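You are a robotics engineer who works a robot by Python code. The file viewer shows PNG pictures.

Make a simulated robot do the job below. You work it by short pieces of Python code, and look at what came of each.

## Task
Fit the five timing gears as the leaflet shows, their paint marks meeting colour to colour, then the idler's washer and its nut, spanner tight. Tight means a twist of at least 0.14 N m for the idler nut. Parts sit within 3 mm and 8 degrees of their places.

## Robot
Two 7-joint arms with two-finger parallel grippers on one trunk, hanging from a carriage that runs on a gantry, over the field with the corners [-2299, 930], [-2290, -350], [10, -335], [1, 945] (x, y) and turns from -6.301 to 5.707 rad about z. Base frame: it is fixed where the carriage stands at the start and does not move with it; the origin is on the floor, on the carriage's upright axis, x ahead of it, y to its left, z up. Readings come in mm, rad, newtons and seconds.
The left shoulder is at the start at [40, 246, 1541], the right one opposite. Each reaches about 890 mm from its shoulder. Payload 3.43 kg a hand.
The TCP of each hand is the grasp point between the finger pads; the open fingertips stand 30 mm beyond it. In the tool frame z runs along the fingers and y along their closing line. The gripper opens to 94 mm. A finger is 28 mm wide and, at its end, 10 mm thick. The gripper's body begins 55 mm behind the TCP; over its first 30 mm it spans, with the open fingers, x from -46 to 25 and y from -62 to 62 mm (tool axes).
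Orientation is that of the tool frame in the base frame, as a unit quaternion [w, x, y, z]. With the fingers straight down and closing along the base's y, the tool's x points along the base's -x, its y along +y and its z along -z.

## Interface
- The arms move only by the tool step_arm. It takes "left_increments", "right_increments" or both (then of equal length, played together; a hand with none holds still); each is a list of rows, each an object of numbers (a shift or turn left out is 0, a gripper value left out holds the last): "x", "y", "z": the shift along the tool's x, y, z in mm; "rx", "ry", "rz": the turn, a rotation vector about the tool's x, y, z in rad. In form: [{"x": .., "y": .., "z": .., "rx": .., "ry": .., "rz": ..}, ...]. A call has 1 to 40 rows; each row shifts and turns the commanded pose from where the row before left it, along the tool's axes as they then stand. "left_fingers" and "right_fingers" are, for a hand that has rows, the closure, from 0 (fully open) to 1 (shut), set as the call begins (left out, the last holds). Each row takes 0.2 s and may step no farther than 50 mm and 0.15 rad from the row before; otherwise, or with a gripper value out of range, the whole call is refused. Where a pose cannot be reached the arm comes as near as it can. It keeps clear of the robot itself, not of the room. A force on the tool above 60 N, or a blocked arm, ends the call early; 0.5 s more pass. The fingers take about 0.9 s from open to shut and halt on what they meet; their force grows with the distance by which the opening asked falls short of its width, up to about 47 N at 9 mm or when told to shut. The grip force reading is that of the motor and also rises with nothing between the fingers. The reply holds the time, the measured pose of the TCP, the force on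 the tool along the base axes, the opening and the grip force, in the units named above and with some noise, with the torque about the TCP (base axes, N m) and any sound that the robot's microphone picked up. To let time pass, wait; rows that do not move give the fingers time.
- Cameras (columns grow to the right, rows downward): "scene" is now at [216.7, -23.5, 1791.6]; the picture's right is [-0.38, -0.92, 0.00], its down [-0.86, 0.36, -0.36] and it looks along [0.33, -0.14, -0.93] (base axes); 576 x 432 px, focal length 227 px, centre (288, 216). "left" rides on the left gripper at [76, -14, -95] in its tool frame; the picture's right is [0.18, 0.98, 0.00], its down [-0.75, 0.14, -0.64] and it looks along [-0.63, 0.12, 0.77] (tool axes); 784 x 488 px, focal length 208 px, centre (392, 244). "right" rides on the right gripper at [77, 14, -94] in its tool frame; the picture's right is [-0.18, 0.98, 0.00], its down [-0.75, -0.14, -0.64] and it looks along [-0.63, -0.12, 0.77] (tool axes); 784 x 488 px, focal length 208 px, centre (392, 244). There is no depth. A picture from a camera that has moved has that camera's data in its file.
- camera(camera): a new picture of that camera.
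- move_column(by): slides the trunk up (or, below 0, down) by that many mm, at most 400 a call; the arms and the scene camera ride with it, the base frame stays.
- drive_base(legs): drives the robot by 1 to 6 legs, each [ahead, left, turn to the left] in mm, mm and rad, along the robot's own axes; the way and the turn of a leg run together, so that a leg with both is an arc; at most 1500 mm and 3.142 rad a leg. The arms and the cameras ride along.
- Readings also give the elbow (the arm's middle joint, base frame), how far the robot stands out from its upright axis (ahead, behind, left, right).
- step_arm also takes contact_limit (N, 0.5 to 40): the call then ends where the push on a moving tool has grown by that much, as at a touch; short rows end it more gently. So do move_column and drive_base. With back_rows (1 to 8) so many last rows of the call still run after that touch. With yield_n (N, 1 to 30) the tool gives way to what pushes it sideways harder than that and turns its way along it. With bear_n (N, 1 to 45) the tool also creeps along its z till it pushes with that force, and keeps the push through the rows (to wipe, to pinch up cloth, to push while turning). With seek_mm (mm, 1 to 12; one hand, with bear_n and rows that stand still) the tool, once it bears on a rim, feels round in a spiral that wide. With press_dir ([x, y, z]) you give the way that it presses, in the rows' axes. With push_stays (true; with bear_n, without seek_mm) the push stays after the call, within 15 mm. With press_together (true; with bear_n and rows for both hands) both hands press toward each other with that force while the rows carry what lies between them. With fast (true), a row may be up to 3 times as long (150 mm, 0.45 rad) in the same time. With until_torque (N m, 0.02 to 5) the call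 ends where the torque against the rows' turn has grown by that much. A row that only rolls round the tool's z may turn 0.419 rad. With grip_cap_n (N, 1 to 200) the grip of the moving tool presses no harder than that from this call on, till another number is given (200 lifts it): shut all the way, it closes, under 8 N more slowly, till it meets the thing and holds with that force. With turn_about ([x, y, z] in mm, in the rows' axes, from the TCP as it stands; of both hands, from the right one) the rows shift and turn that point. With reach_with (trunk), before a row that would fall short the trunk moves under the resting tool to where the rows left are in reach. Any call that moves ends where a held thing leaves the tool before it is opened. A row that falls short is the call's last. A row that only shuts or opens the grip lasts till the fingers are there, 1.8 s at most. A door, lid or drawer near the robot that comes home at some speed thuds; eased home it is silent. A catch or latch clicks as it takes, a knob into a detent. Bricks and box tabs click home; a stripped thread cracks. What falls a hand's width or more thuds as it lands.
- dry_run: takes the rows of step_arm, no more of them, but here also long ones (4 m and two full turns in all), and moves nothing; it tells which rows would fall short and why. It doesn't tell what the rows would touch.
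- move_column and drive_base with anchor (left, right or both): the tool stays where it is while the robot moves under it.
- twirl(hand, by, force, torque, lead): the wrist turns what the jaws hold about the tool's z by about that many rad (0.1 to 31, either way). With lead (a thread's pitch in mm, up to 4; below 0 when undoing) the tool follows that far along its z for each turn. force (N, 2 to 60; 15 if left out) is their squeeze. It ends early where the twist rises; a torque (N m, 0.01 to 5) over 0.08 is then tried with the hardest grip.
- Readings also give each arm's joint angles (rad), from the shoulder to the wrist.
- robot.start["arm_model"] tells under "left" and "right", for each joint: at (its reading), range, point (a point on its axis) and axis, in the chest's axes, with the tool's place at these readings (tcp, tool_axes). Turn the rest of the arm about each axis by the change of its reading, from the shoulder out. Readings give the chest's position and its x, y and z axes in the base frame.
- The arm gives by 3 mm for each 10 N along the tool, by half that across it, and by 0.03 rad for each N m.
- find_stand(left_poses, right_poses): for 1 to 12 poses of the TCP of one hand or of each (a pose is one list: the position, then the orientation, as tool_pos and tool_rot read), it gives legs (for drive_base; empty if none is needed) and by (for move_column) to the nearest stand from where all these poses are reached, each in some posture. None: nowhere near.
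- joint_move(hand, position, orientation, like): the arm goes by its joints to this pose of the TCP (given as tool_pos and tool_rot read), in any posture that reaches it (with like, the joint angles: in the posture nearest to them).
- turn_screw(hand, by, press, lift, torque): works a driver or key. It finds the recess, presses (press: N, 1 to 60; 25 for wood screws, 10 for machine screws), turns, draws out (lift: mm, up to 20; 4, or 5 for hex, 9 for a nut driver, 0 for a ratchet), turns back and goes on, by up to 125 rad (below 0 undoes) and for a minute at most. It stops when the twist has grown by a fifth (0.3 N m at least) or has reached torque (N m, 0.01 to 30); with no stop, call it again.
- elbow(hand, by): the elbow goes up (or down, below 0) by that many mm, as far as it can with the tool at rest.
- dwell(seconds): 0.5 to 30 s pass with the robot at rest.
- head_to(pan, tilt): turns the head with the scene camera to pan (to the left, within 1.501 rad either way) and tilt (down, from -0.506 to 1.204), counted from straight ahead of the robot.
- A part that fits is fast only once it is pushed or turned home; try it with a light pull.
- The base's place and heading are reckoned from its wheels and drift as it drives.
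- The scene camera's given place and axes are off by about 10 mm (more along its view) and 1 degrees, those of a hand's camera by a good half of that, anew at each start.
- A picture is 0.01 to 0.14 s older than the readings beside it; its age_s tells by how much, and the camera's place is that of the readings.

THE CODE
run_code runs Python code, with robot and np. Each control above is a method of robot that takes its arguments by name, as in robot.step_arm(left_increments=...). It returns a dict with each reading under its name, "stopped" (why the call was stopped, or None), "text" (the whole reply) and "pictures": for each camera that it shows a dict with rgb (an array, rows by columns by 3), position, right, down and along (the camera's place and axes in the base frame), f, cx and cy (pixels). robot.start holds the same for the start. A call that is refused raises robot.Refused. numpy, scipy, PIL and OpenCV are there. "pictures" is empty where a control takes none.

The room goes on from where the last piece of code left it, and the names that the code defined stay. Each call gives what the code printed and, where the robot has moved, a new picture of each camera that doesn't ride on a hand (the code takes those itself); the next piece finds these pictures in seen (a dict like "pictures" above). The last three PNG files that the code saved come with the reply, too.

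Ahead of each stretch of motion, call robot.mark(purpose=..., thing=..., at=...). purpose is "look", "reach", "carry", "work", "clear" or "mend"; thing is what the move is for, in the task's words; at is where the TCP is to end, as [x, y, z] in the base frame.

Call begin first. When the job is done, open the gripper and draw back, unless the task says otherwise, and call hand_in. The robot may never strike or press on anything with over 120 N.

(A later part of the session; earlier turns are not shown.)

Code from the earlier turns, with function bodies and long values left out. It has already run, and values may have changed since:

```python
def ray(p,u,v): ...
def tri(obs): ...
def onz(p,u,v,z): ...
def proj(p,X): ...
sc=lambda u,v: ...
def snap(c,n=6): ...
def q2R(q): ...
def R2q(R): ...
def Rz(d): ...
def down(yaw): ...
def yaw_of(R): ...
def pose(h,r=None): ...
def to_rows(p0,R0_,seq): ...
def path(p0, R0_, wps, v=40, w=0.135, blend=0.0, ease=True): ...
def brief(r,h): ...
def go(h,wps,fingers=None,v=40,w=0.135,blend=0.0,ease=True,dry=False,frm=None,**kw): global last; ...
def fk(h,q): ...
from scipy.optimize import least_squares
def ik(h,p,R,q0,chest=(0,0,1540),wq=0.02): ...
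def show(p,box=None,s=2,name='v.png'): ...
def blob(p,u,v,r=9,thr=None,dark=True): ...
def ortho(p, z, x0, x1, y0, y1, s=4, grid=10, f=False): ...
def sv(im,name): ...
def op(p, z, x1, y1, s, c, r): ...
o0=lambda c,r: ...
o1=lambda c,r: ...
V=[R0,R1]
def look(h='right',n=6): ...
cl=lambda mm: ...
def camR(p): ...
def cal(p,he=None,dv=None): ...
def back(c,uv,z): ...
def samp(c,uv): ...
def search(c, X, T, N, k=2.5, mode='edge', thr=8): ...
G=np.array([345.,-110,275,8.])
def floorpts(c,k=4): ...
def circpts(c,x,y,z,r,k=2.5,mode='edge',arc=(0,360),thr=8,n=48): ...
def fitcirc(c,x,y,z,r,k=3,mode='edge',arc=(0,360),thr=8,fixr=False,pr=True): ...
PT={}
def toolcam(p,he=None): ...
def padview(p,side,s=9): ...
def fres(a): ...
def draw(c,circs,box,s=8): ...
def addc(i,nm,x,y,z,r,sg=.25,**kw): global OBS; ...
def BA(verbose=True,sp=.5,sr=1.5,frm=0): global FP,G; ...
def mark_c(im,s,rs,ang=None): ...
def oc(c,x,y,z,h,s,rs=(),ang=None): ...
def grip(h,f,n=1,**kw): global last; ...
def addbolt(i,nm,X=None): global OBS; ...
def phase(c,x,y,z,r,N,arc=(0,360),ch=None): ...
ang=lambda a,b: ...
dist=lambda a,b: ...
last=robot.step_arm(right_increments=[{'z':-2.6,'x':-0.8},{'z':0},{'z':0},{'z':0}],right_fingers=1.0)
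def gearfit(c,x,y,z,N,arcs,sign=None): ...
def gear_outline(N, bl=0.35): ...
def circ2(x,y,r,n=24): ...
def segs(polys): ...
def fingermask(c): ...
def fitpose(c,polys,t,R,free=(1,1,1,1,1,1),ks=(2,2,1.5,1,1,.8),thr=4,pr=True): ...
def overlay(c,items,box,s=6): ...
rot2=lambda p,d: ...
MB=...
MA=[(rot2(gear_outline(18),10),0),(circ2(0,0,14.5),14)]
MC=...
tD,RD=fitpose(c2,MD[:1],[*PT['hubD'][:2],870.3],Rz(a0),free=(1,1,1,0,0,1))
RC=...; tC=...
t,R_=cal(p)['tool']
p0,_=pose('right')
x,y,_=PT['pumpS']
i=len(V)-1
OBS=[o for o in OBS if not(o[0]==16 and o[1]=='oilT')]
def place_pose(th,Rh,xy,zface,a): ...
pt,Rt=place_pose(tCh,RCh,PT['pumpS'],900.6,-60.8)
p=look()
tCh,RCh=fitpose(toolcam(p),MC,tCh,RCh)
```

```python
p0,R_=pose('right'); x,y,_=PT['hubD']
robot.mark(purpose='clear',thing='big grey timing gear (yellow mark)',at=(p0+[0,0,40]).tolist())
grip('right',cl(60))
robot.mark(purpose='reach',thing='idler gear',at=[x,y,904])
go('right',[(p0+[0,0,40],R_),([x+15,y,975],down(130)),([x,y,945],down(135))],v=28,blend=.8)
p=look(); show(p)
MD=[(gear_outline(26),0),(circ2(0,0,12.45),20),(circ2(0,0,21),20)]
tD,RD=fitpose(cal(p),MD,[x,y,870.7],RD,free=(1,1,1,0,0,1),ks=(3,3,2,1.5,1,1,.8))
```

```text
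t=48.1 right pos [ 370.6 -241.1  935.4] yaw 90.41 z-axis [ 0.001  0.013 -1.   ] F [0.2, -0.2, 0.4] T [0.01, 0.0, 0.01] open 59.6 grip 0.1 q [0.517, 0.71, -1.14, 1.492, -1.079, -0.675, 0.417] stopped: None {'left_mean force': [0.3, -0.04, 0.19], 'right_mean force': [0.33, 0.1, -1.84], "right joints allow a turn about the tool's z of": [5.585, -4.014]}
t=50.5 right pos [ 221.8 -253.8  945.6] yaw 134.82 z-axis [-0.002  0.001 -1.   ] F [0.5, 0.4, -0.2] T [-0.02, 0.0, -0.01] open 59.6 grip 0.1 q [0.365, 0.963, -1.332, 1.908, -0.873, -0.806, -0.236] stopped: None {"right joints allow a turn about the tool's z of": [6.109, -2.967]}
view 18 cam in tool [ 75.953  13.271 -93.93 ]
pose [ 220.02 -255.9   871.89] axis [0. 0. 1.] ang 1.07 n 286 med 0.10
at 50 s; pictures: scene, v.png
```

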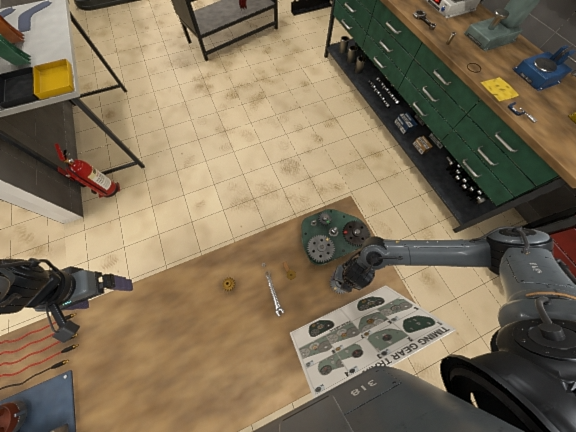

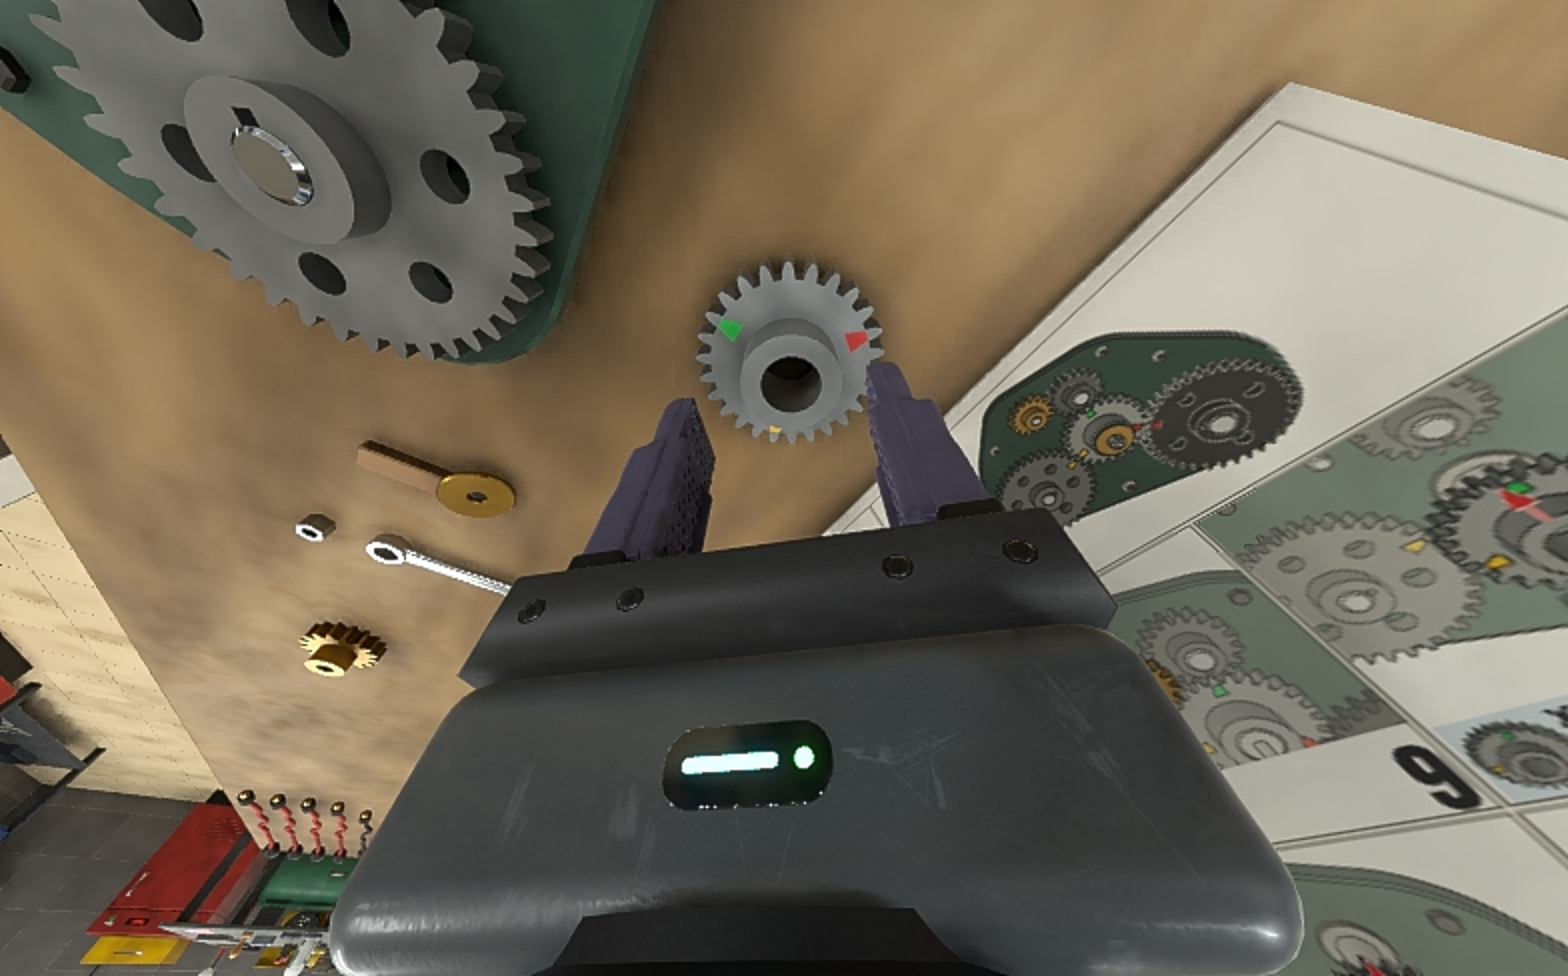

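```python
go('right',[(tD+[0.3,0.3,33.5],down(135))],v=14,frm=cal(V[18])['tool'])
assert not last['stopped'] and abs(last['right_force'][2])<4
grip('right',1.0)
p=look(); t,R_=cal(p)['tool']; tDh,RDh=fitpose(toolcam(p),MD,[0,0,33.5],R_.T@RD,ks=(3,3,2,1.5,1,1,.8))
assert 38<last['right_opening']<44
pt,Rt=place_pose(tDh,RDh,PT['idlerS'],900.6,5.3); print(pt)
robot.mark(purpose='carry',thing='idler gear',at=pt.tolist())
p0,R_=pose('right')
go('right',[(p0+[0,0,80],R_),([290,-280,1005],R_),([pt[0]-12,pt[1]+4,1006],Rt),([pt[0],pt[1],996],Rt),([pt[0],pt[1],977],Rt)],v=26,blend=.5)
p=look(); show(p,(160,0,620,300),3.5)
tDh,RDh=fitpose(toolcam(p),MD,tDh,RDh)
```

```text
t=51.8 right pos [ 220.4 -255.   904.4] yaw 134.82 z-axis [-0.004 -0.    -1.   ] F [0.0, 0.4, 0.6] T [-0.06, 0.0, -0.02] open 59.6 grip 0.0 q [0.337, 0.913, -1.368, 1.775, -0.731, -0.777, -0.363] stopped: None {"right joints allow a turn about the tool's z of": [5.76, -3.142]}
t=53.1 right pos [ 220.5 -255.1  904.4] yaw 134.82 z-axis [-0.002  0.005 -1.   ] F [-0.1, -1.4, 2.2] T [0.17, -0.02, 0.04] open 41.6 grip 47.0 q [0.335, 0.916, -1.368, 1.777, -0.723, -0.771, -0.368] stopped: None {'left_mean force': [0.12, -0.01, -0.07], 'right_mean force': [-0.26, 0.03, 0.18], "right joints allow a turn about the tool's z of": [5.76, -3.142]}
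view 19 cam in tool [ 76.694  14.616 -95.334]
pose [ 0.2  -0.02 33.63] axis [-0.002 -0.002 -1.   ] ang -46.19 n 208 med 0.11
[ 415.389 -321.407  934.234]
t=56.3 right pos [ 412.8 -320.   978.7] yaw 139.40 z-axis [ 0.003  0.001 -1.   ] F [-0.5, -0.3, -5.2] T [-0.01, 0.0, 0.0] open 41.6 grip 46.8 q [0.679, 0.853, -1.201, 1.475, -1.133, -0.501, -0.463] stopped: None {"right joints allow a turn about the tool's z of": [3.84, -2.793]}
view 20 cam in tool [ 76.947  15.031 -93.248]
pose [ 0.25 -0.   33.56] axis [-0.003 -0.002 -1.   ] ang -46.16 n 211 med 0.11
at 56 s; pictures: scene, v.png
```

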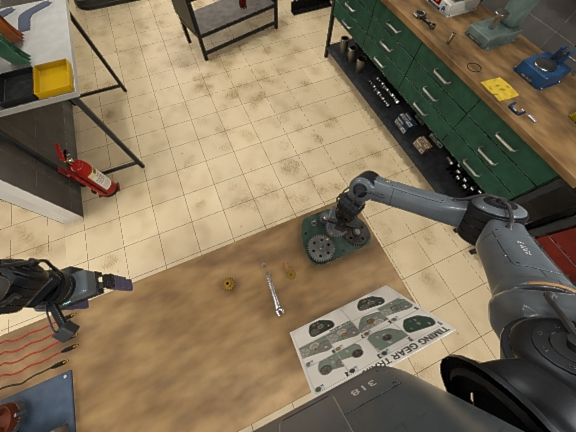

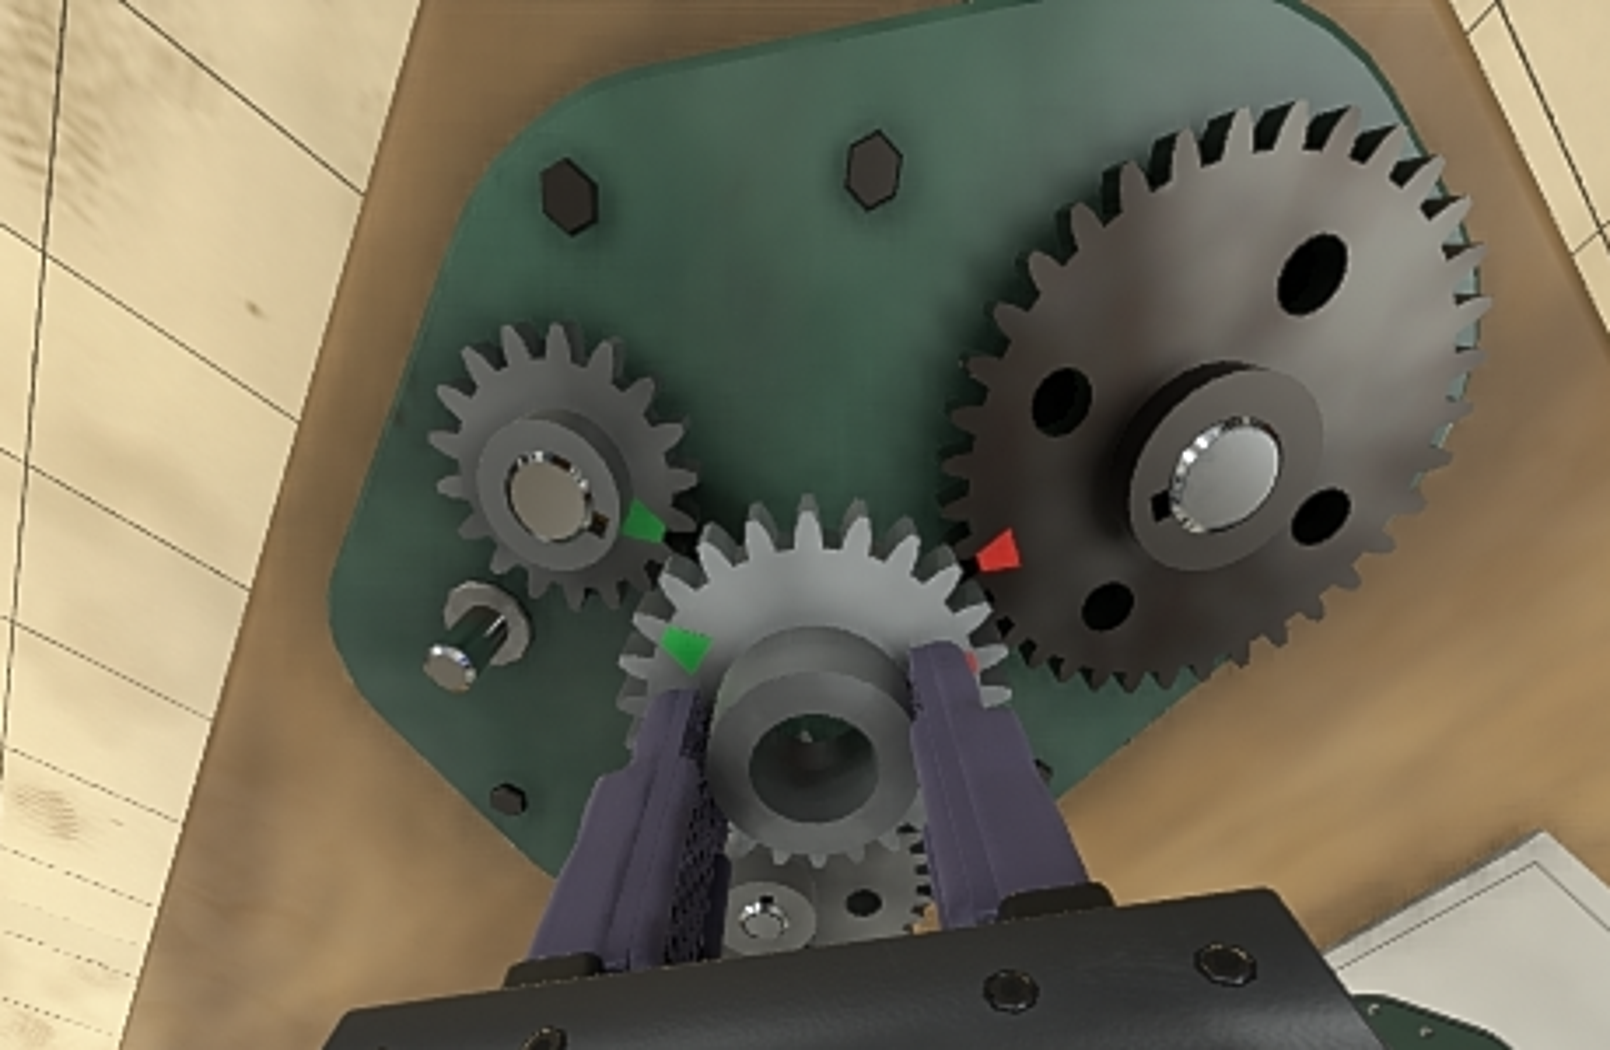

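```python
i=20; V[i]['fl']=floorpts(cal(V[i]),2); addbolt(i,'b3'); addbolt(i,'b2'); addc(i,'oilS',*PT['oilS'],11.2,k=2,mode='dn',arc=(150,350),sg=.4)
addc(i,'crankT',*PT['crankS'][:2],916.5,7.4,k=2,sg=.5); addc(i,'camT',*PT['camS'][:2],916.5,9.4,k=2,sg=.5,mode='dn'); addc(7,'camT',*PT['camS'][:2],916.5,9.4,k=2,sg=.5)
BA(sp=.8,frm=20)
c=cal(V[i]); F4=(1,1,1,0,0,1)
tA,RA=fitpose(c,MA,[*PT['crankS'][:2],900.8],Rz(190.3),free=F4)
tBw,RBw=fitpose(c,MB,[*PT['camS'][:2],900.8],Rz(64.2),free=F4)
tCw,RCw=fitpose(cal(V[18]),MC,[*PT['pumpS'][:2]+[-.6,-1.5],901.8],Rz(-60.5),free=F4,ks=(4,3,3,2,1.5,1,1))
print([ang(n,'idlerS') for n in ('crankS','camS','pumpS')],c['tool'])
```

```text
20 b3 [ 459.38 -396.62  887.59] 96
20 oilS circle z=887.0 [ 482.42 -261.5    11.53] n 48 med 0.15
20 crankT circle z=916.5 [ 479.61 -313.42    7.68] n 47 med 0.14
20 camT circle z=916.5 [ 371.97 -404.46   10.52] n 42 med 0.25
7 camT circle z=916.5 [ 372.49 -404.51    9.47] n 47 med 0.13
HE [-1.01 -0.1  -8.92 -2.72  4.82  5.18 -0.04] sd [0.34 0.17 1.09 0.46 0.47 1.47 0.05] G [ 326.78 -112.76  276.46    7.12] FP [ 13.661 -13.266  30.21    0.629]
20 dv [ 1.01  0.29 -0.58 -0.75 -0.46 -0.94] floor 225 0.05 {'b3': [-0.13, 0.02], 'oilS': [0.36, -0.1], 'crankT': [-0.06, 0.12], 'camT': [0.22, -0.19]}
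{'b2': [505.1, -355.96, 886.74], 'b3': [460.44, -396.33, 887.57], 'b4': [327.16, -322.29, 887.33], 'camS': [372.47, -404.47, 887.16], 'camT': [372.48, -404.46, 915.1], 'crankS': [480.66, -313.16, 887.15], 'crankT': [480.65, -313.16, 915.96], 'hubA': [474.19, -115.68, 885.05], 'hubB': [285.03, -387.13, 884.74], 'hubD': [220.66, -254.25, 890.69], 'idlerS': [415.43, -321.46, 887.14], 'oilS': [483.22, -262.08, 887.12], 'oilT': [483.15, -262.11, 916.84], 'pumpS': [371.24, -239.54, 887.22], 'pumpT': [371.21, -239.58, 916.65]}
pose [ 480.44 -313.98  902.97] axis [0. 0. 1.] ang -169.76 n 195 med 0.19
pose [ 372.52 -404.49  901.12] axis [0. 0. 1.] ang 64.11 n 472 med 0.10
pose [ 370.24 -240.78  900.98] axis [0. 0. 1.] ang -60.48 n 388 med 0.19
[np.float64(-172.7498946751906), np.float64(62.63394567028836), np.float64(-61.654713886445634)] (array([ 413.811, -319.71 ,  978.121]), array([[ 0.759, -0.652,  0.004],
       [-0.652, -0.759,  0.001],
       [ 0.002, -0.003, -1.   ]]))
at 56 s; pictures: none, as the robot has not moved
```

```python
fitpose(cal(V[2]),MA,[*PT['hubA'][:2],870.8],Rz(156.1),free=F4)
pt,Rt=place_pose(tDh,RDh,PT['idlerS'],900.8,5.5); print(pt)
go('right',[([pt[0],pt[1],972],Rt),(pt-[0,0,5],Rt)],v=4,w=.05,frm=cal(V[20])['tool'],contact_limit=10)
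p=look(); show(p,(160,0,620,300),3.5)
tDh,RDh=fitpose(toolcam(p),MD,tDh,RDh)
```

```text
pose [ 474.91 -116.1   872.74] axis [0. 0. 1.] ang 155.93 n 190 med 0.20
[ 415.292 -321.411  934.366]
t=59.6 right pos [ 416.1 -323.   935.6] yaw 139.29 z-axis [-0.005  0.004 -1.   ] F [-0.5, 1.9, -5.3] T [0.03, -0.01, -0.02] open 41.6 grip 46.4 q [0.651, 0.785, -1.232, 1.321, -1.03, -0.476, -0.572] stopped: stopped in row 14 (right hand): the force on the tool changed by as much as was asked; the commanded pose now lies on the row's line, as far along as the tool got {"right joints allow a turn about the tool's z of": [6.283, -2.967], 'stopped in row 14 (right hand)': "the force on the tool changed by as much as was asked; the commanded pose now lies on the row's line, as far along as the tool got"}
view 21 cam in tool [ 74.958  13.771 -93.973]
pose [ 0.3   0.   33.47] axis [-0.004 -0.002 -1.   ] ang -46.16 n 209 med 0.11
at 60 s; pictures: scene, v.png
```

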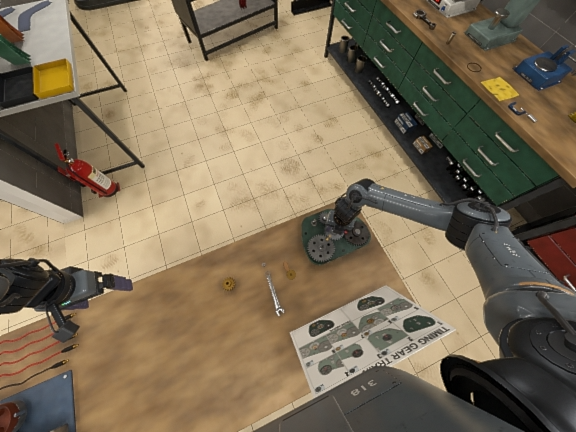

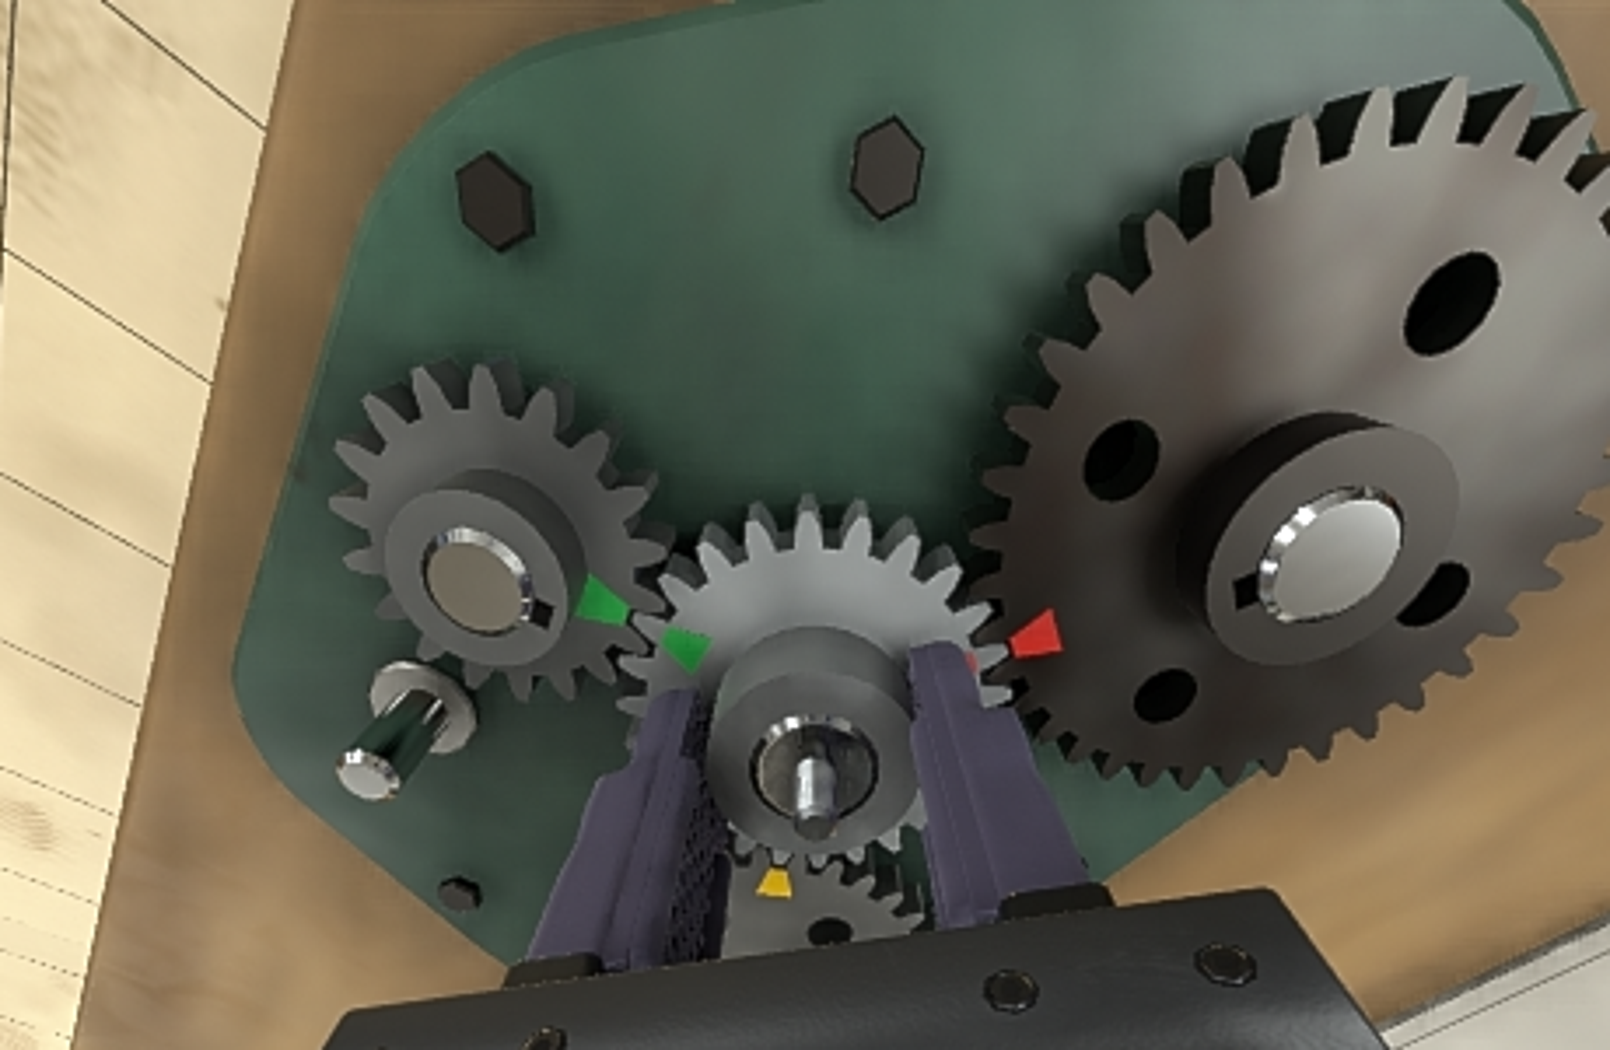

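```python
hE,e=tri([(cal(V[18]),163.2,333),(cal(V[1]),85,241)]); print(hE,e)
p0,R_=pose('right')
for yw in (150,200,230):
    wps=[(p0+[0,0,55],R_),([400,-150,1005],down((yw+139)/2)),([hE[0],hE[1]-20,975],down(yw)),([hE[0],hE[1],903],down(yw))]
    r=go('right',wps,v=36,blend=.8,dry=True)
q=np.array(last['right_joint angles'])
for cz in (1540,1500,1460): print(ik('right',[hE[0],hE[1],903],down(200),q,(0,0,cz)))
```

```text
[389.645 158.056 881.057] [np.float64(0.4847943964018193), np.float64(0.4847943964019309)]
19 right hand would fall short: row 17, 18, 19 (row 17: the arm would meet the robot's body; short by 21.0 mm and 0.0 rad; the last pose is in reach with the trunk moved by -100.0 mm; with reach_with the robot looks for a place from which the rows are in reach)
19 right hand would fall short: row 17, 18, 19 (row 17: the arm would meet the robot's body; short by 21.0 mm and 0.0 rad; the last pose is in reach with the trunk moved by -100.0 mm; with reach_with the robot looks for a place from which the rows are in reach)
20 right hand would fall short: row 18, 19, 20 (row 18: the arm would meet the robot's body; short by 21.0 mm and 0.0 rad; the last pose is in reach with the trunk moved by -100.0 mm; with reach_with the robot looks for a place from which the rows are in reach)
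(array([ 0.495, -0.401, -0.88 ,  0.5  , -0.31 , -1.074, -2.278]), np.float64(3.9427944149335477), 0.01669230384497919, array([ 201.074,  -91.648, 1283.281]), np.float64(2.3077206812160966e-11))
(array([ 0.695, -0.401, -1.148,  0.46 , -0.862, -0.918, -1.612]), np.float64(0.0017866519232384085), 9.89514528747387e-06, array([ 242.391,  -87.572, 1277.265]), np.float64(6.953074843663032e-06))
(array([ 0.874, -0.391, -1.491,  0.576, -1.152, -0.617, -1.115]), np.float64(0.0007252249578474078), 4.0442477033355175e-06, array([ 272.652,  -88.141, 1268.618]), np.float64(0.01005042780885046))
at 60 s; pictures: scene
```

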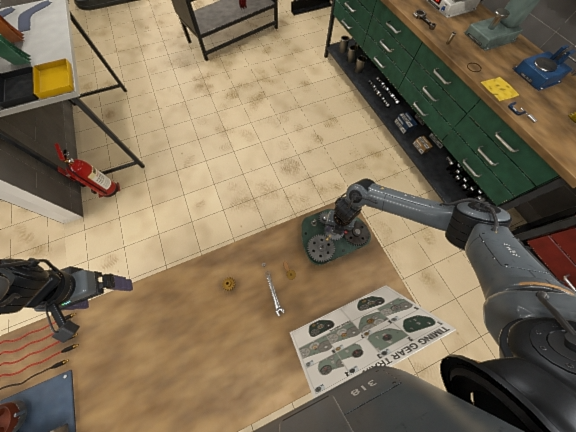

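```python
p0,R_=pose('right')
robot.mark(purpose='work',thing='idler gear',at=p0.tolist())
last=robot.step_arm(right_increments=[{'rz':-.015,'z':.5},{'rz':-.015,'z':.5}],until_torque=.3); brief(last,'right')
robot.mark(purpose='clear',thing='idler gear',at=(p0+[0,0,60]).tolist())
grip('right',cl(54))
p0,R_=pose('right')
go('right',[(p0+[0,0,45],R_),(p0+[-3,25,70],down(150))],v=28,blend=.7)
p=look(); show(p,(160,0,620,300),3.5,'a.png')
robot.mark(purpose='reach',thing='brass timing gear',at=[hE[0],hE[1],903])
last=robot.drive_base(legs=[[0,130,0]]); brief(last,'right'); print(last['robot x, y, heading'])
go('right',[([hE[0]+3,hE[1]-35,975],down(180)),([hE[0],hE[1],945],down(185))],v=36,blend=.8,fingers=cl(46))
p=look(); show(p)
```

```text
t=60.4 right pos [ 416.1 -322.9  935.6] yaw 140.59 z-axis [-0.007  0.005 -1.   ] F [-3.1, 0.8, -0.6] T [0.02, -0.07, -0.08] open 41.6 grip 46.7 q [0.654, 0.785, -1.239, 1.321, -1.028, -0.475, -0.593] stopped: None {"right joints allow a turn about the tool's z of": [6.283, -2.967]}
t=62.0 right pos [ 416.3 -322.5  934.7] yaw 140.59 z-axis [-0.007  0.005 -1.   ] F [-0.5, 1.5, -0.5] T [-0.01, -0.02, 0.02] open 54.3 grip 0.0 q [0.654, 0.785, -1.237, 1.319, -1.031, -0.473, -0.593] stopped: None {'left_mean force': [0.11, -0.09, 0.11], 'right_mean force': [-0.83, 0.38, -0.79], "right joints allow a turn about the tool's z of": [6.283, -2.967]}
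t=63.3 right pos [ 412.1 -297.3 1004.4] yaw 149.98 z-axis [ 0.007 -0.004 -1.   ] F [0.3, -0.4, -0.5] T [0.0, 0.01, -0.03] open 54.3 grip 0.1 q [0.721, 0.852, -1.216, 1.569, -1.211, -0.525, -0.529] stopped: None {"right joints allow a turn about the tool's z of": [3.665, -2.618]}
view 22 cam in tool [ 77.709  15.013 -93.365]
t=64.8 right pos [ 413.3 -168.8 1004.7] yaw 150.09 z-axis [ 0.007 -0.004 -1.   ] F [-0.7, 0.9, -0.8] T [-0.02, 0.01, 0.0] open 54.3 grip 0.0 q [0.723, 0.848, -1.216, 1.566, -1.213, -0.524, -0.529] stopped: None {}
[0.2, 128.1, -0.001]
t=67.6 right pos [387.9 158.  944.5] yaw -174.96 z-axis [-0.002 -0.002 -1.   ] F [0.4, 1.0, 0.1] T [0.02, 0.01, 0.0] open 46.4 grip 0.1 q [0.803, 0.035, -1.489, 1.051, -1.159, -0.668, -0.819] stopped: None {"right joints allow a turn about the tool's z of": [5.411, -2.967]}
view 23 cam in tool [ 77.415  15.965 -94.731]
at 68 s; pictures: scene, a.png, v.png
```

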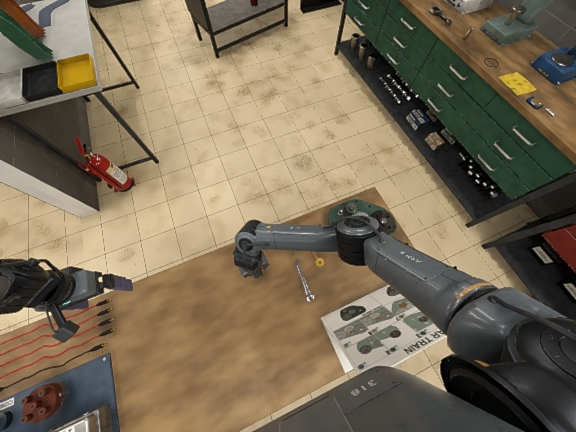

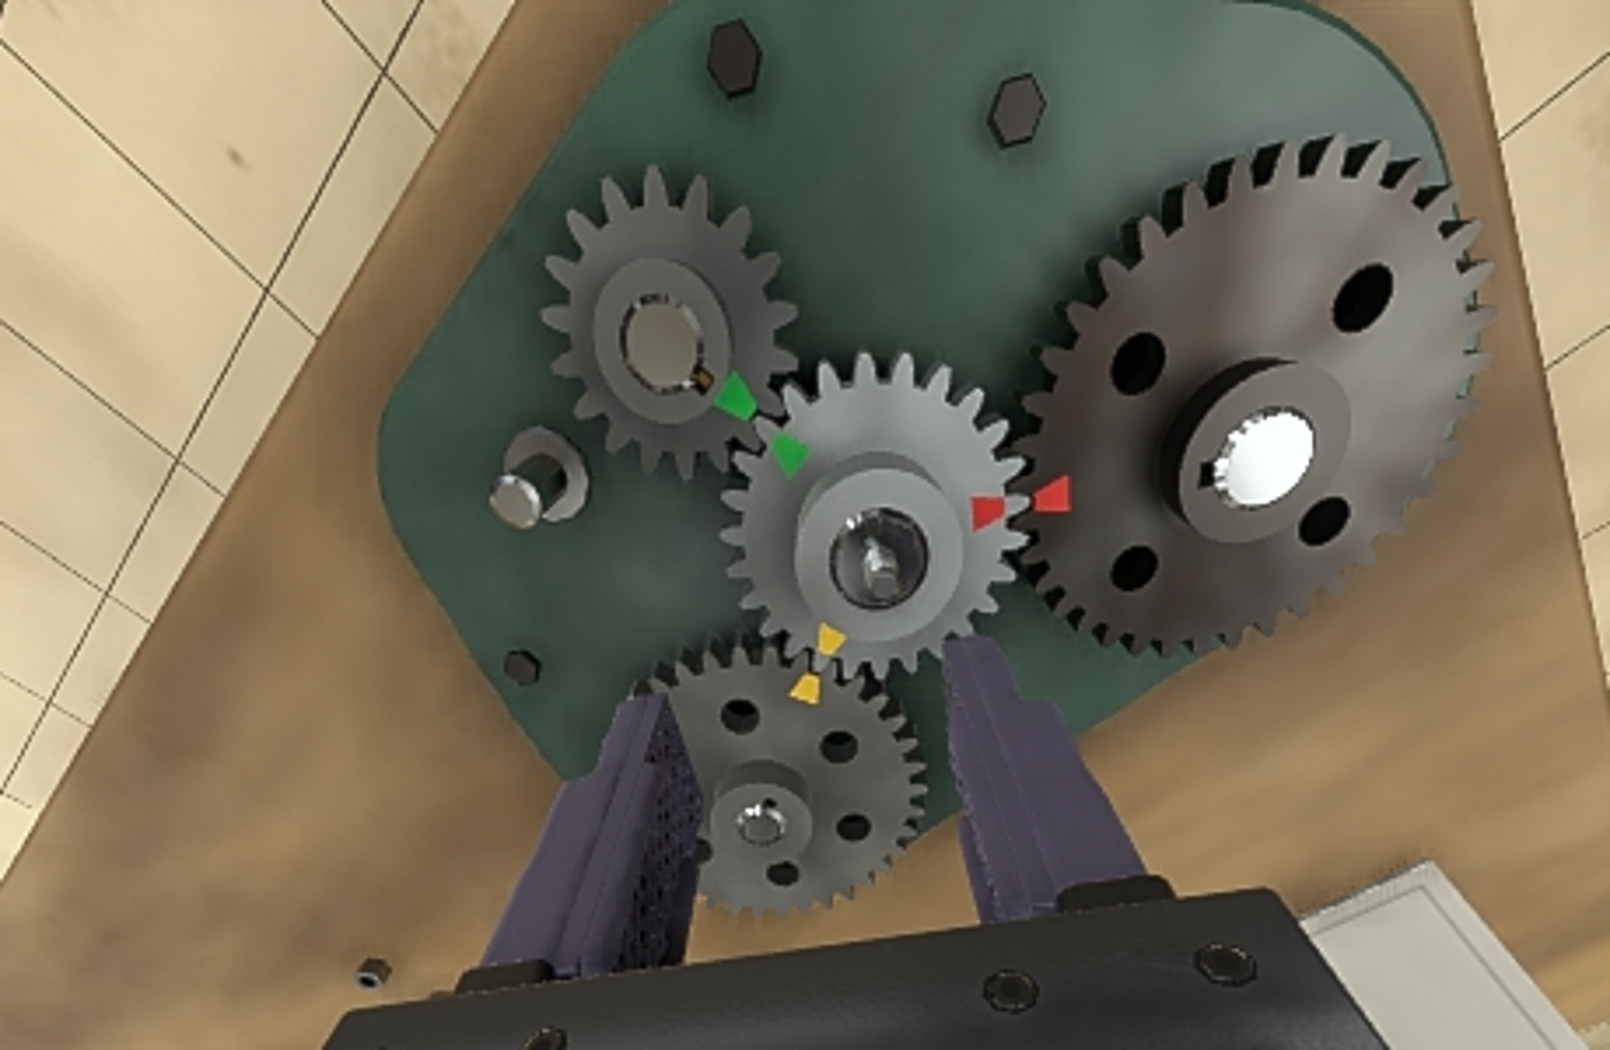

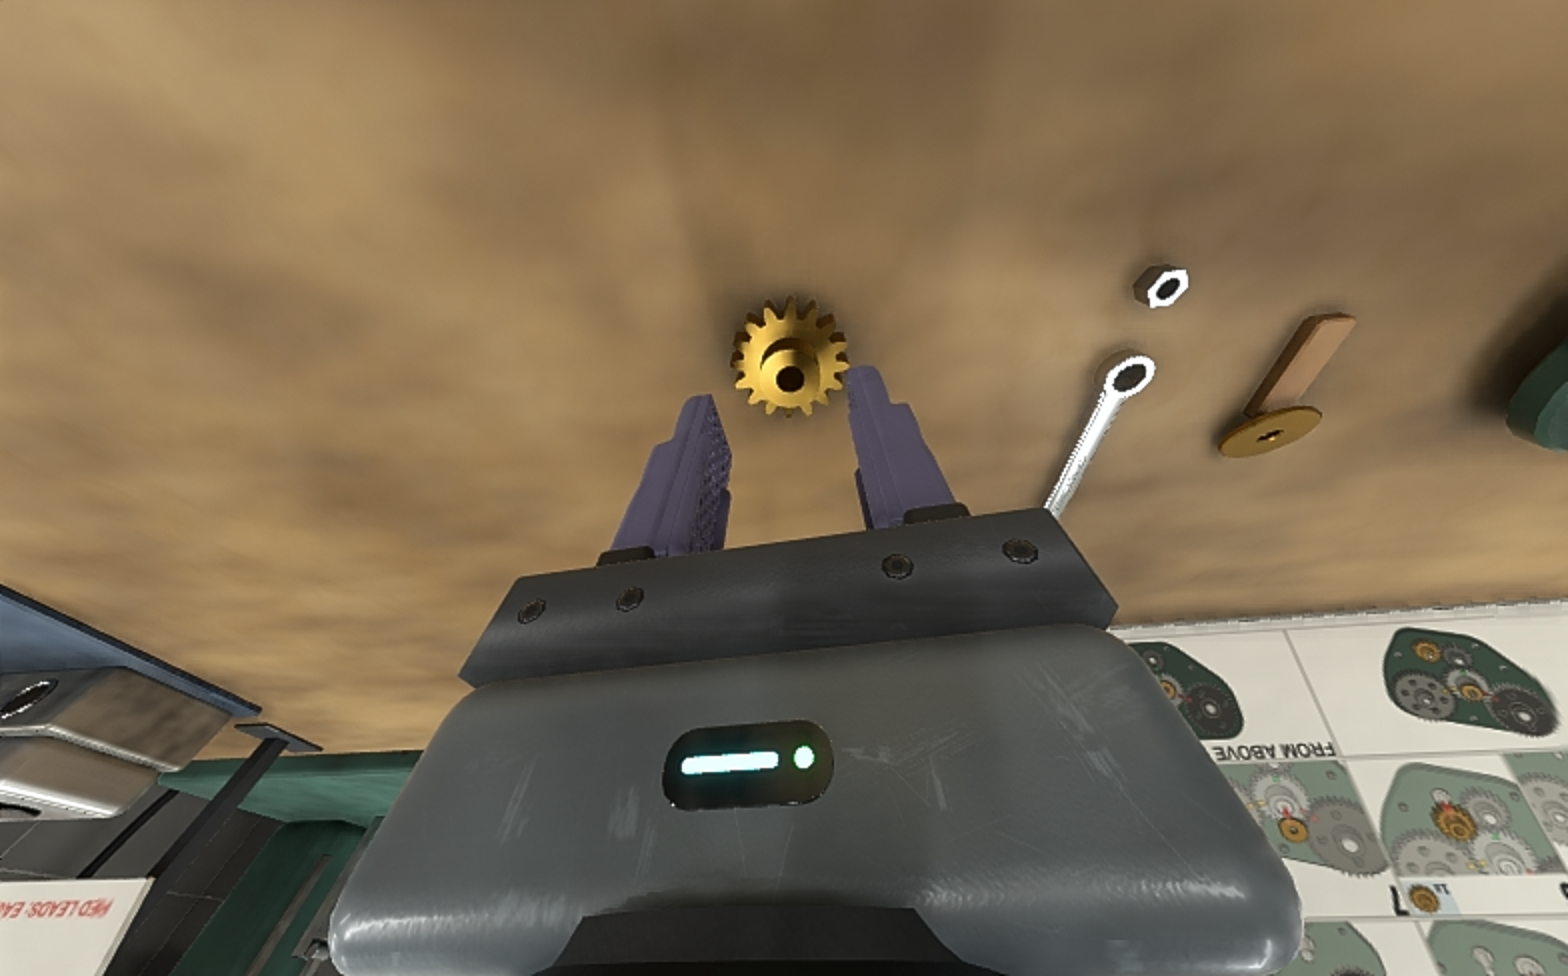

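```python
i=22; V[i]['fl']=floorpts(cal(V[i]),2); addbolt(i,'b3'); addc(i,'oilS',*PT['oilS'],11.2,k=2,mode='dn',arc=(130,350),sg=.4); addc(i,'crankT',*PT['crankT'],7.5,k=2,sg=.5)
BA(False,sp=.8)
c=cal(V[22]); tA,RA=fitpose(c,MA,[*PT['crankS'][:2],902],Rz(189),free=F4); tBw,RBw=fitpose(c,MB,[*PT['camS'][:2],900.8],Rz(63.5),free=F4); tCw,RCw=fitpose(c,MC,[*PT['pumpS'][:2],900.8],Rz(-61),free=F4); tDw,RDw=fitpose(c,MD,[*PT['idlerS'][:2],900.8],Rz(6.7),free=F4)
c=cal(V[23]); k=fitcirc(c,*back(c,[395,189.5],882)[0],6.3,mode='up',k=2)
ims=[]
for dz in (12,14):
    ph=phase(c,*k['c'][:2],882-dz,23.5,16,(-90,90),[1,0,-1]); print(ph)
ME=[(gear_outline(16,.2),0)]
tE,RE=fitpose(c,ME,k['c']-[0,0,12],Rz(ph),free=F4)
sv(overlay(c,[(ME,tE,RE)],(355,135,440,220),12),'o.png')
for z in (881,883,885): fitcirc(c,*back(c,[395,189.5],z)[0],6.3,mode='up',k=2)
```

```text
22 oilS circle z=887.1 [ 483.27 -260.89   11.49] n 48 med 0.12
22 crankT circle z=916.0 [ 480.42 -312.45    7.63] n 46 med 0.10
HE [-0.99 -0.1  -8.92 -2.72  4.96  5.17 -0.04] sd [0.34 0.17 1.09 0.44 0.45 1.47 0.04] G [ 326.76 -112.7   276.48    7.09] FP [ 13.684 -13.244  30.233   0.632]
{'b2': [505.12, -355.92, 886.76], 'b3': [460.44, -396.29, 887.59], 'b4': [327.16, -322.24, 887.34], 'camS': [372.47, -404.42, 887.21], 'camT': [372.48, -404.42, 915.13], 'crankS': [480.68, -313.11, 887.2], 'crankT': [480.66, -313.11, 915.94], 'hubA': [474.21, -115.65, 885.1], 'hubB': [285.02, -387.09, 884.76], 'hubD': [220.65, -254.19, 890.71], 'idlerS': [415.45, -321.41, 887.18], 'oilS': [483.26, -262.02, 887.18], 'oilT': [483.18, -262.05, 916.89], 'pumpS': [371.25, -239.5, 887.27], 'pumpT': [371.22, -239.54, 916.69]}
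pose [ 480.61 -313.54  903.3 ] axis [0. 0. 1.] ang -169.92 n 193 med 0.19
pose [ 372.71 -404.4   901.35] axis [0. 0. 1.] ang 63.74 n 464 med 0.10
pose [ 371.12 -239.61  901.  ] axis [0. 0. 1.] ang -60.51 n 384 med 0.19
pose [ 415.54 -322.06  902.22] axis [0. 0. 1.] ang 6.76 n 294 med 0.10
circle z=882.0 [387.09 155.9    6.  ] n 48 med 0.09
-7.209094166734853
-6.5822296904682815
pose [388.52 155.88 871.17] axis [0. 0. 1.] ang -6.62 n 148 med 0.17
circle z=881.0 [386.62 155.93   6.04] n 48 med 0.08
circle z=883.0 [387.56 155.86   5.96] n 48 med 0.10
circle z=885.0 [388.49 155.8    5.89] n 48 med 0.10
at 68 s; pictures: o.png
```

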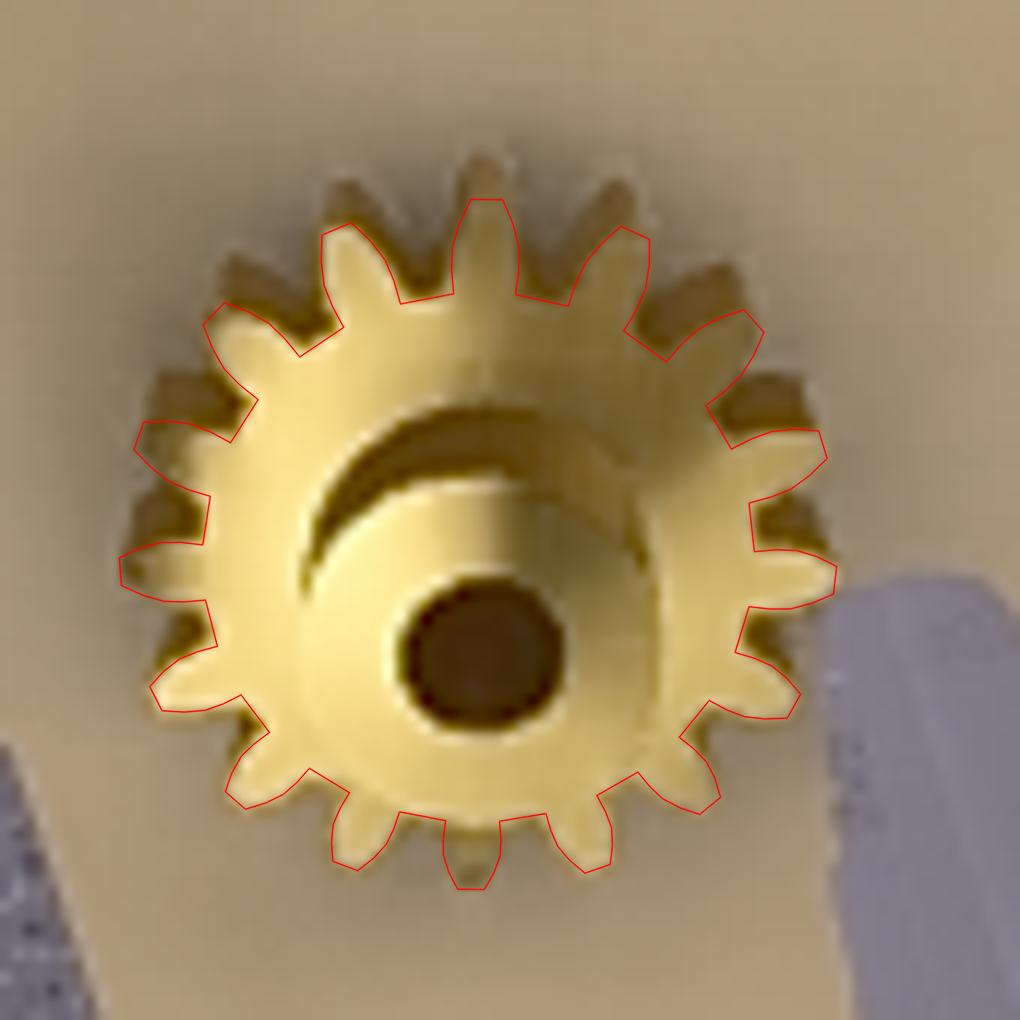

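```python
ME=[(gear_outline(16,.2),0),(circ2(0,0,5.9),14)]
go('right',[(tE+[0,0,33],down(185))],v=14,frm=cal(V[23])['tool'])
assert not last['stopped'] and abs(last['right_force'][2])<4
grip('right',1.0)
p=look(); t,R_=cal(p)['tool']; tEh,REh=fitpose(toolcam(p),ME,[0,0,33],R_.T@RE,free=F4,ks=(3,3,2,1.5,1,1,.8))
assert 22<last['right_opening']<30
pt,Rt=place_pose(tEh,REh,PT['oilS'],900.8,-6.25); print(pt)
robot.mark(purpose='carry',thing='brass timing gear',at=pt.tolist())
p0,R_=pose('right')
go('right',[(p0+[0,0,45],R_),([440,-60,990],R_),([pt[0]-4,pt[1]+25,990],Rt),([pt[0],pt[1],973],Rt)],v=38,blend=.7)
p=look(); show(p,(160,0,620,300),3.5)
tEh,REh=fitpose(toolcam(p),ME,tEh,REh,free=F4)
```

```text
t=68.8 right pos [388.8 155.1 903.2] yaw -174.96 z-axis [-0.002 -0.002 -1.   ] F [-0.2, 1.0, -0.4] T [0.05, -0.02, 0.01] open 46.4 grip 0.1 q [0.77, -0.016, -1.543, 0.887, -1.018, -0.613, -0.944] stopped: None {"right joints allow a turn about the tool's z of": [4.189, -2.793]}
t=70.0 right pos [388.6 155.  903.2] yaw -174.96 z-axis [-0.002 -0.002 -1.   ] F [0.1, 0.0, 0.2] T [-0.06, 0.01, 0.0] open 25.5 grip 47.6 q [0.77, -0.016, -1.543, 0.887, -1.019, -0.614, -0.942] stopped: None {'left_mean force': [-0.03, -0.01, 0.07], 'right_mean force': [-0.14, -0.1, 0.14], "right joints allow a turn about the tool's z of": [4.189, -2.793]}
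view 24 cam in tool [ 77.273  14.147 -95.335]
pose [-0.24 -0.01 32.41] axis [-0.001 -0.001 -1.   ] ang 11.47 n 79 med 0.20
[ 483.517 -262.033  933.211]
t=73.5 right pos [ 486.  -261.9  975.4] yaw -174.96 z-axis [-0.004 -0.    -1.   ] F [0.1, -0.4, -2.0] T [0.01, -0.02, 0.02] open 25.5 grip 46.7 q [0.901, 0.787, -1.4, 1.1, -1.068, -0.257, -1.452] stopped: None {"right joints allow a turn about the tool's z of": [6.283, -2.094]}
view 25 cam in tool [ 76.086  13.96  -95.507]
pose [-0.11 -0.   32.12] axis [-0.001 -0.001 -1.   ] ang 11.64 n 78 med 0.18
at 73 s; pictures: scene, v.png
```

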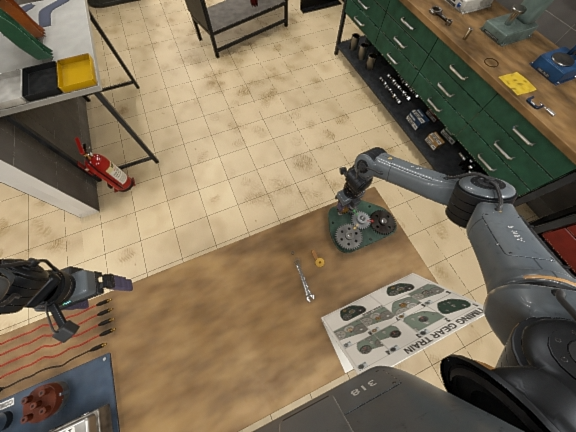

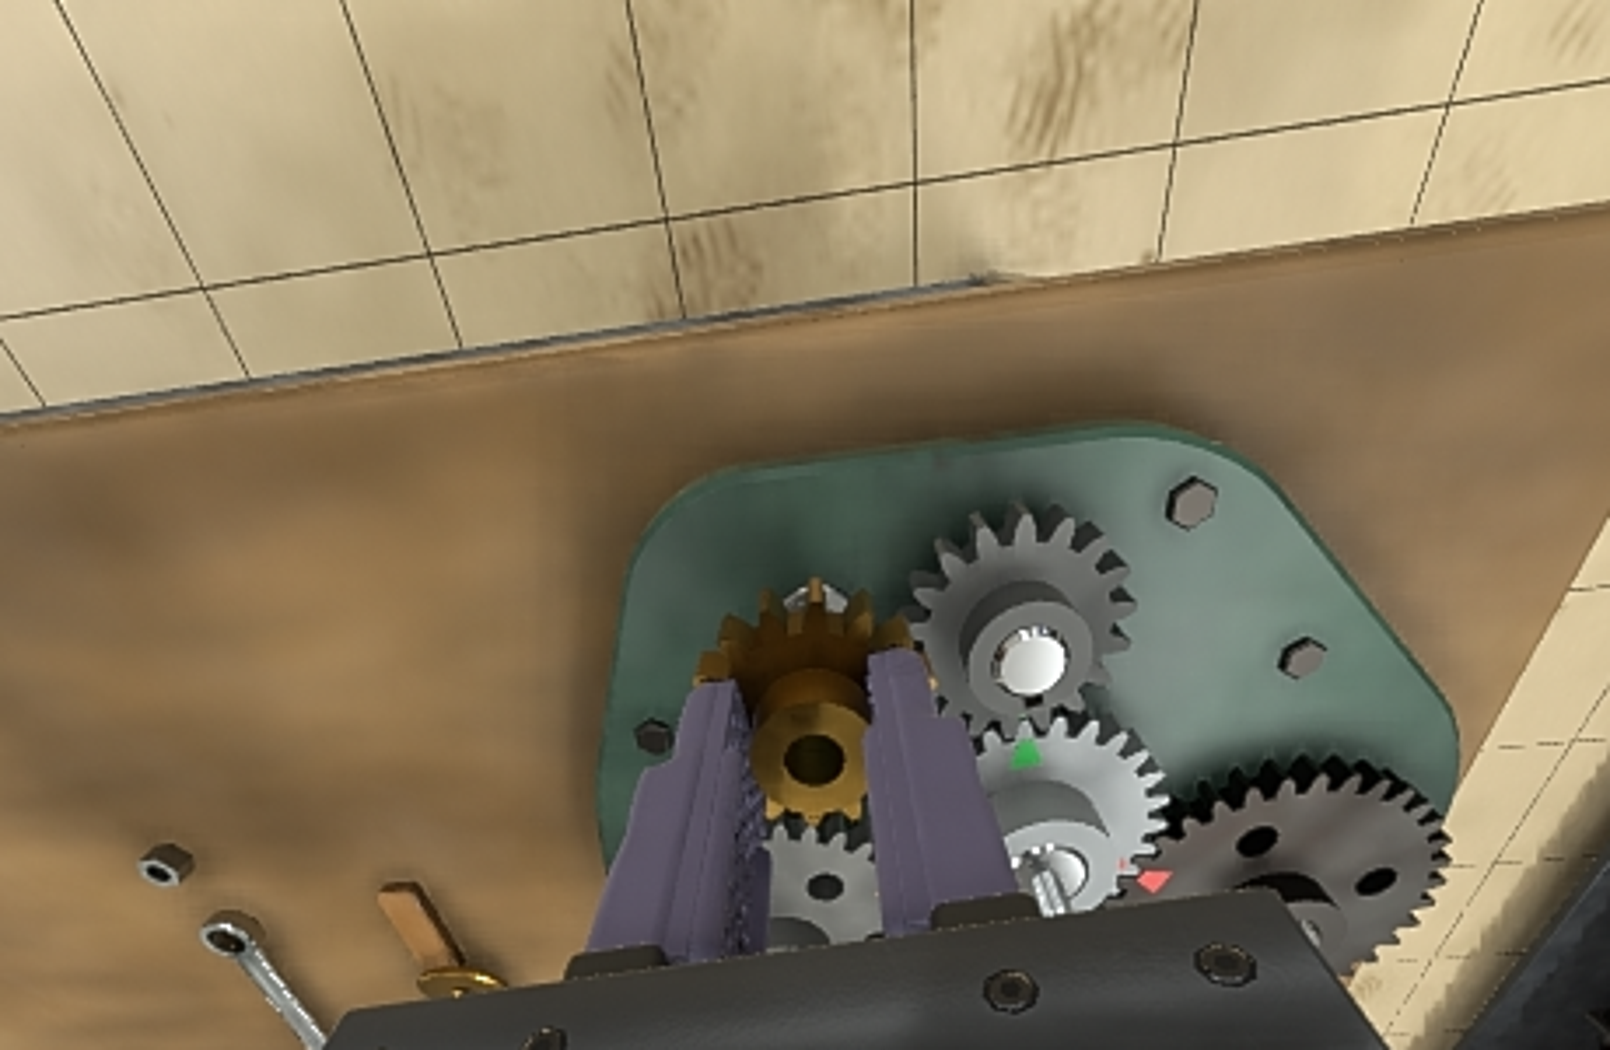

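```python
def localize(i,sp=2.,sr=3.):
    p=V[i]; th=G[3]*1e-3; E=[np.array([np.cos(th),np.sin(th),0]),np.array([-np.sin(th),np.cos(th),0])]; o=np.array([G[0],G[1],0])
    def res(dv,info=False):
        c=cal(p,None,dv); out=[dv/np.r_[sp,sp,1.,sr,sr,sr]]; pr={}
        for a,(uv,sc,idx) in zip(E,p.get('fl',[])):
            if len(uv): out.append(((back(c,uv,0)-o)@a-idx*G[2])*sc/.25)
        for vi,nm,uv,sg in OBS:
            if vi==i and nm in PT: r=proj(c,PT[nm])-uv; out.append(r/sg); pr[nm]=r.round(2).tolist()
        if info: print(i,'dv',dv.round(2),pr)
        return np.concatenate(out)
    p['dv']=least_squares(res,np.zeros(6),loss='soft_l1',f_scale=1.5).x; res(p['dv'],True); return cal(p)
i=25; V[i]['fl']=floorpts(cal(V[i]),2.5); addbolt(i,'b3'); addbolt(i,'b2')
PT['crankH']=np.r_[PT['crankS'][:2],915.0]
addc(i,'crankH',*PT['crankH'],14.6,k=3,arc=(-110,110),mode='dn',sg=.4); addc(i,'crankT',*back(cal(V[i]),[160+1031/3.5,665/3.5],916)[0],7.6,k=1.5,mode='dn',sg=.4)
OBS.append((i,'b2',np.array([160+1192/3.5,502/3.5]),.5))
c=localize(i); print(c['tool'])
fitpose(c,MA,[*PT['crankS'][:2],902],Rz(190),free=F4); fitcirc(toolcam(V[i]),0,0,18.2,5.9,mode='up',k=2)
```

```text
25 b3 [ 461.07 -396.56  887.59] 115
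25 crankH circle z=915.0 [ 481.61 -313.55   14.69] n 47 med 0.10
25 crankT circle z=916.0 [ 480.89 -314.1     7.57] n 48 med 0.10
25 dv [-0.58  0.65  0.14 -0.32  0.1   0.5 ] {'b3': [0.23, -0.02], 'crankH': [0.15, 0.3], 'crankT': [-0.46, -0.45], 'b2': [-0.74, 0.25]}
(array([ 485.415, -261.245,  975.541]), array([[ 0.996,  0.088, -0.002],
       [ 0.088, -0.996,  0.001],
       [-0.002, -0.001, -1.   ]]))
pose [ 481.88 -312.41  903.24] axis [0. 0. 1.] ang -169.86 n 156 med 0.18
circle z=18.2 [-0.15 -0.02  5.94] n 48 med 0.09
at 73 s; pictures: none, as the robot has not moved
```

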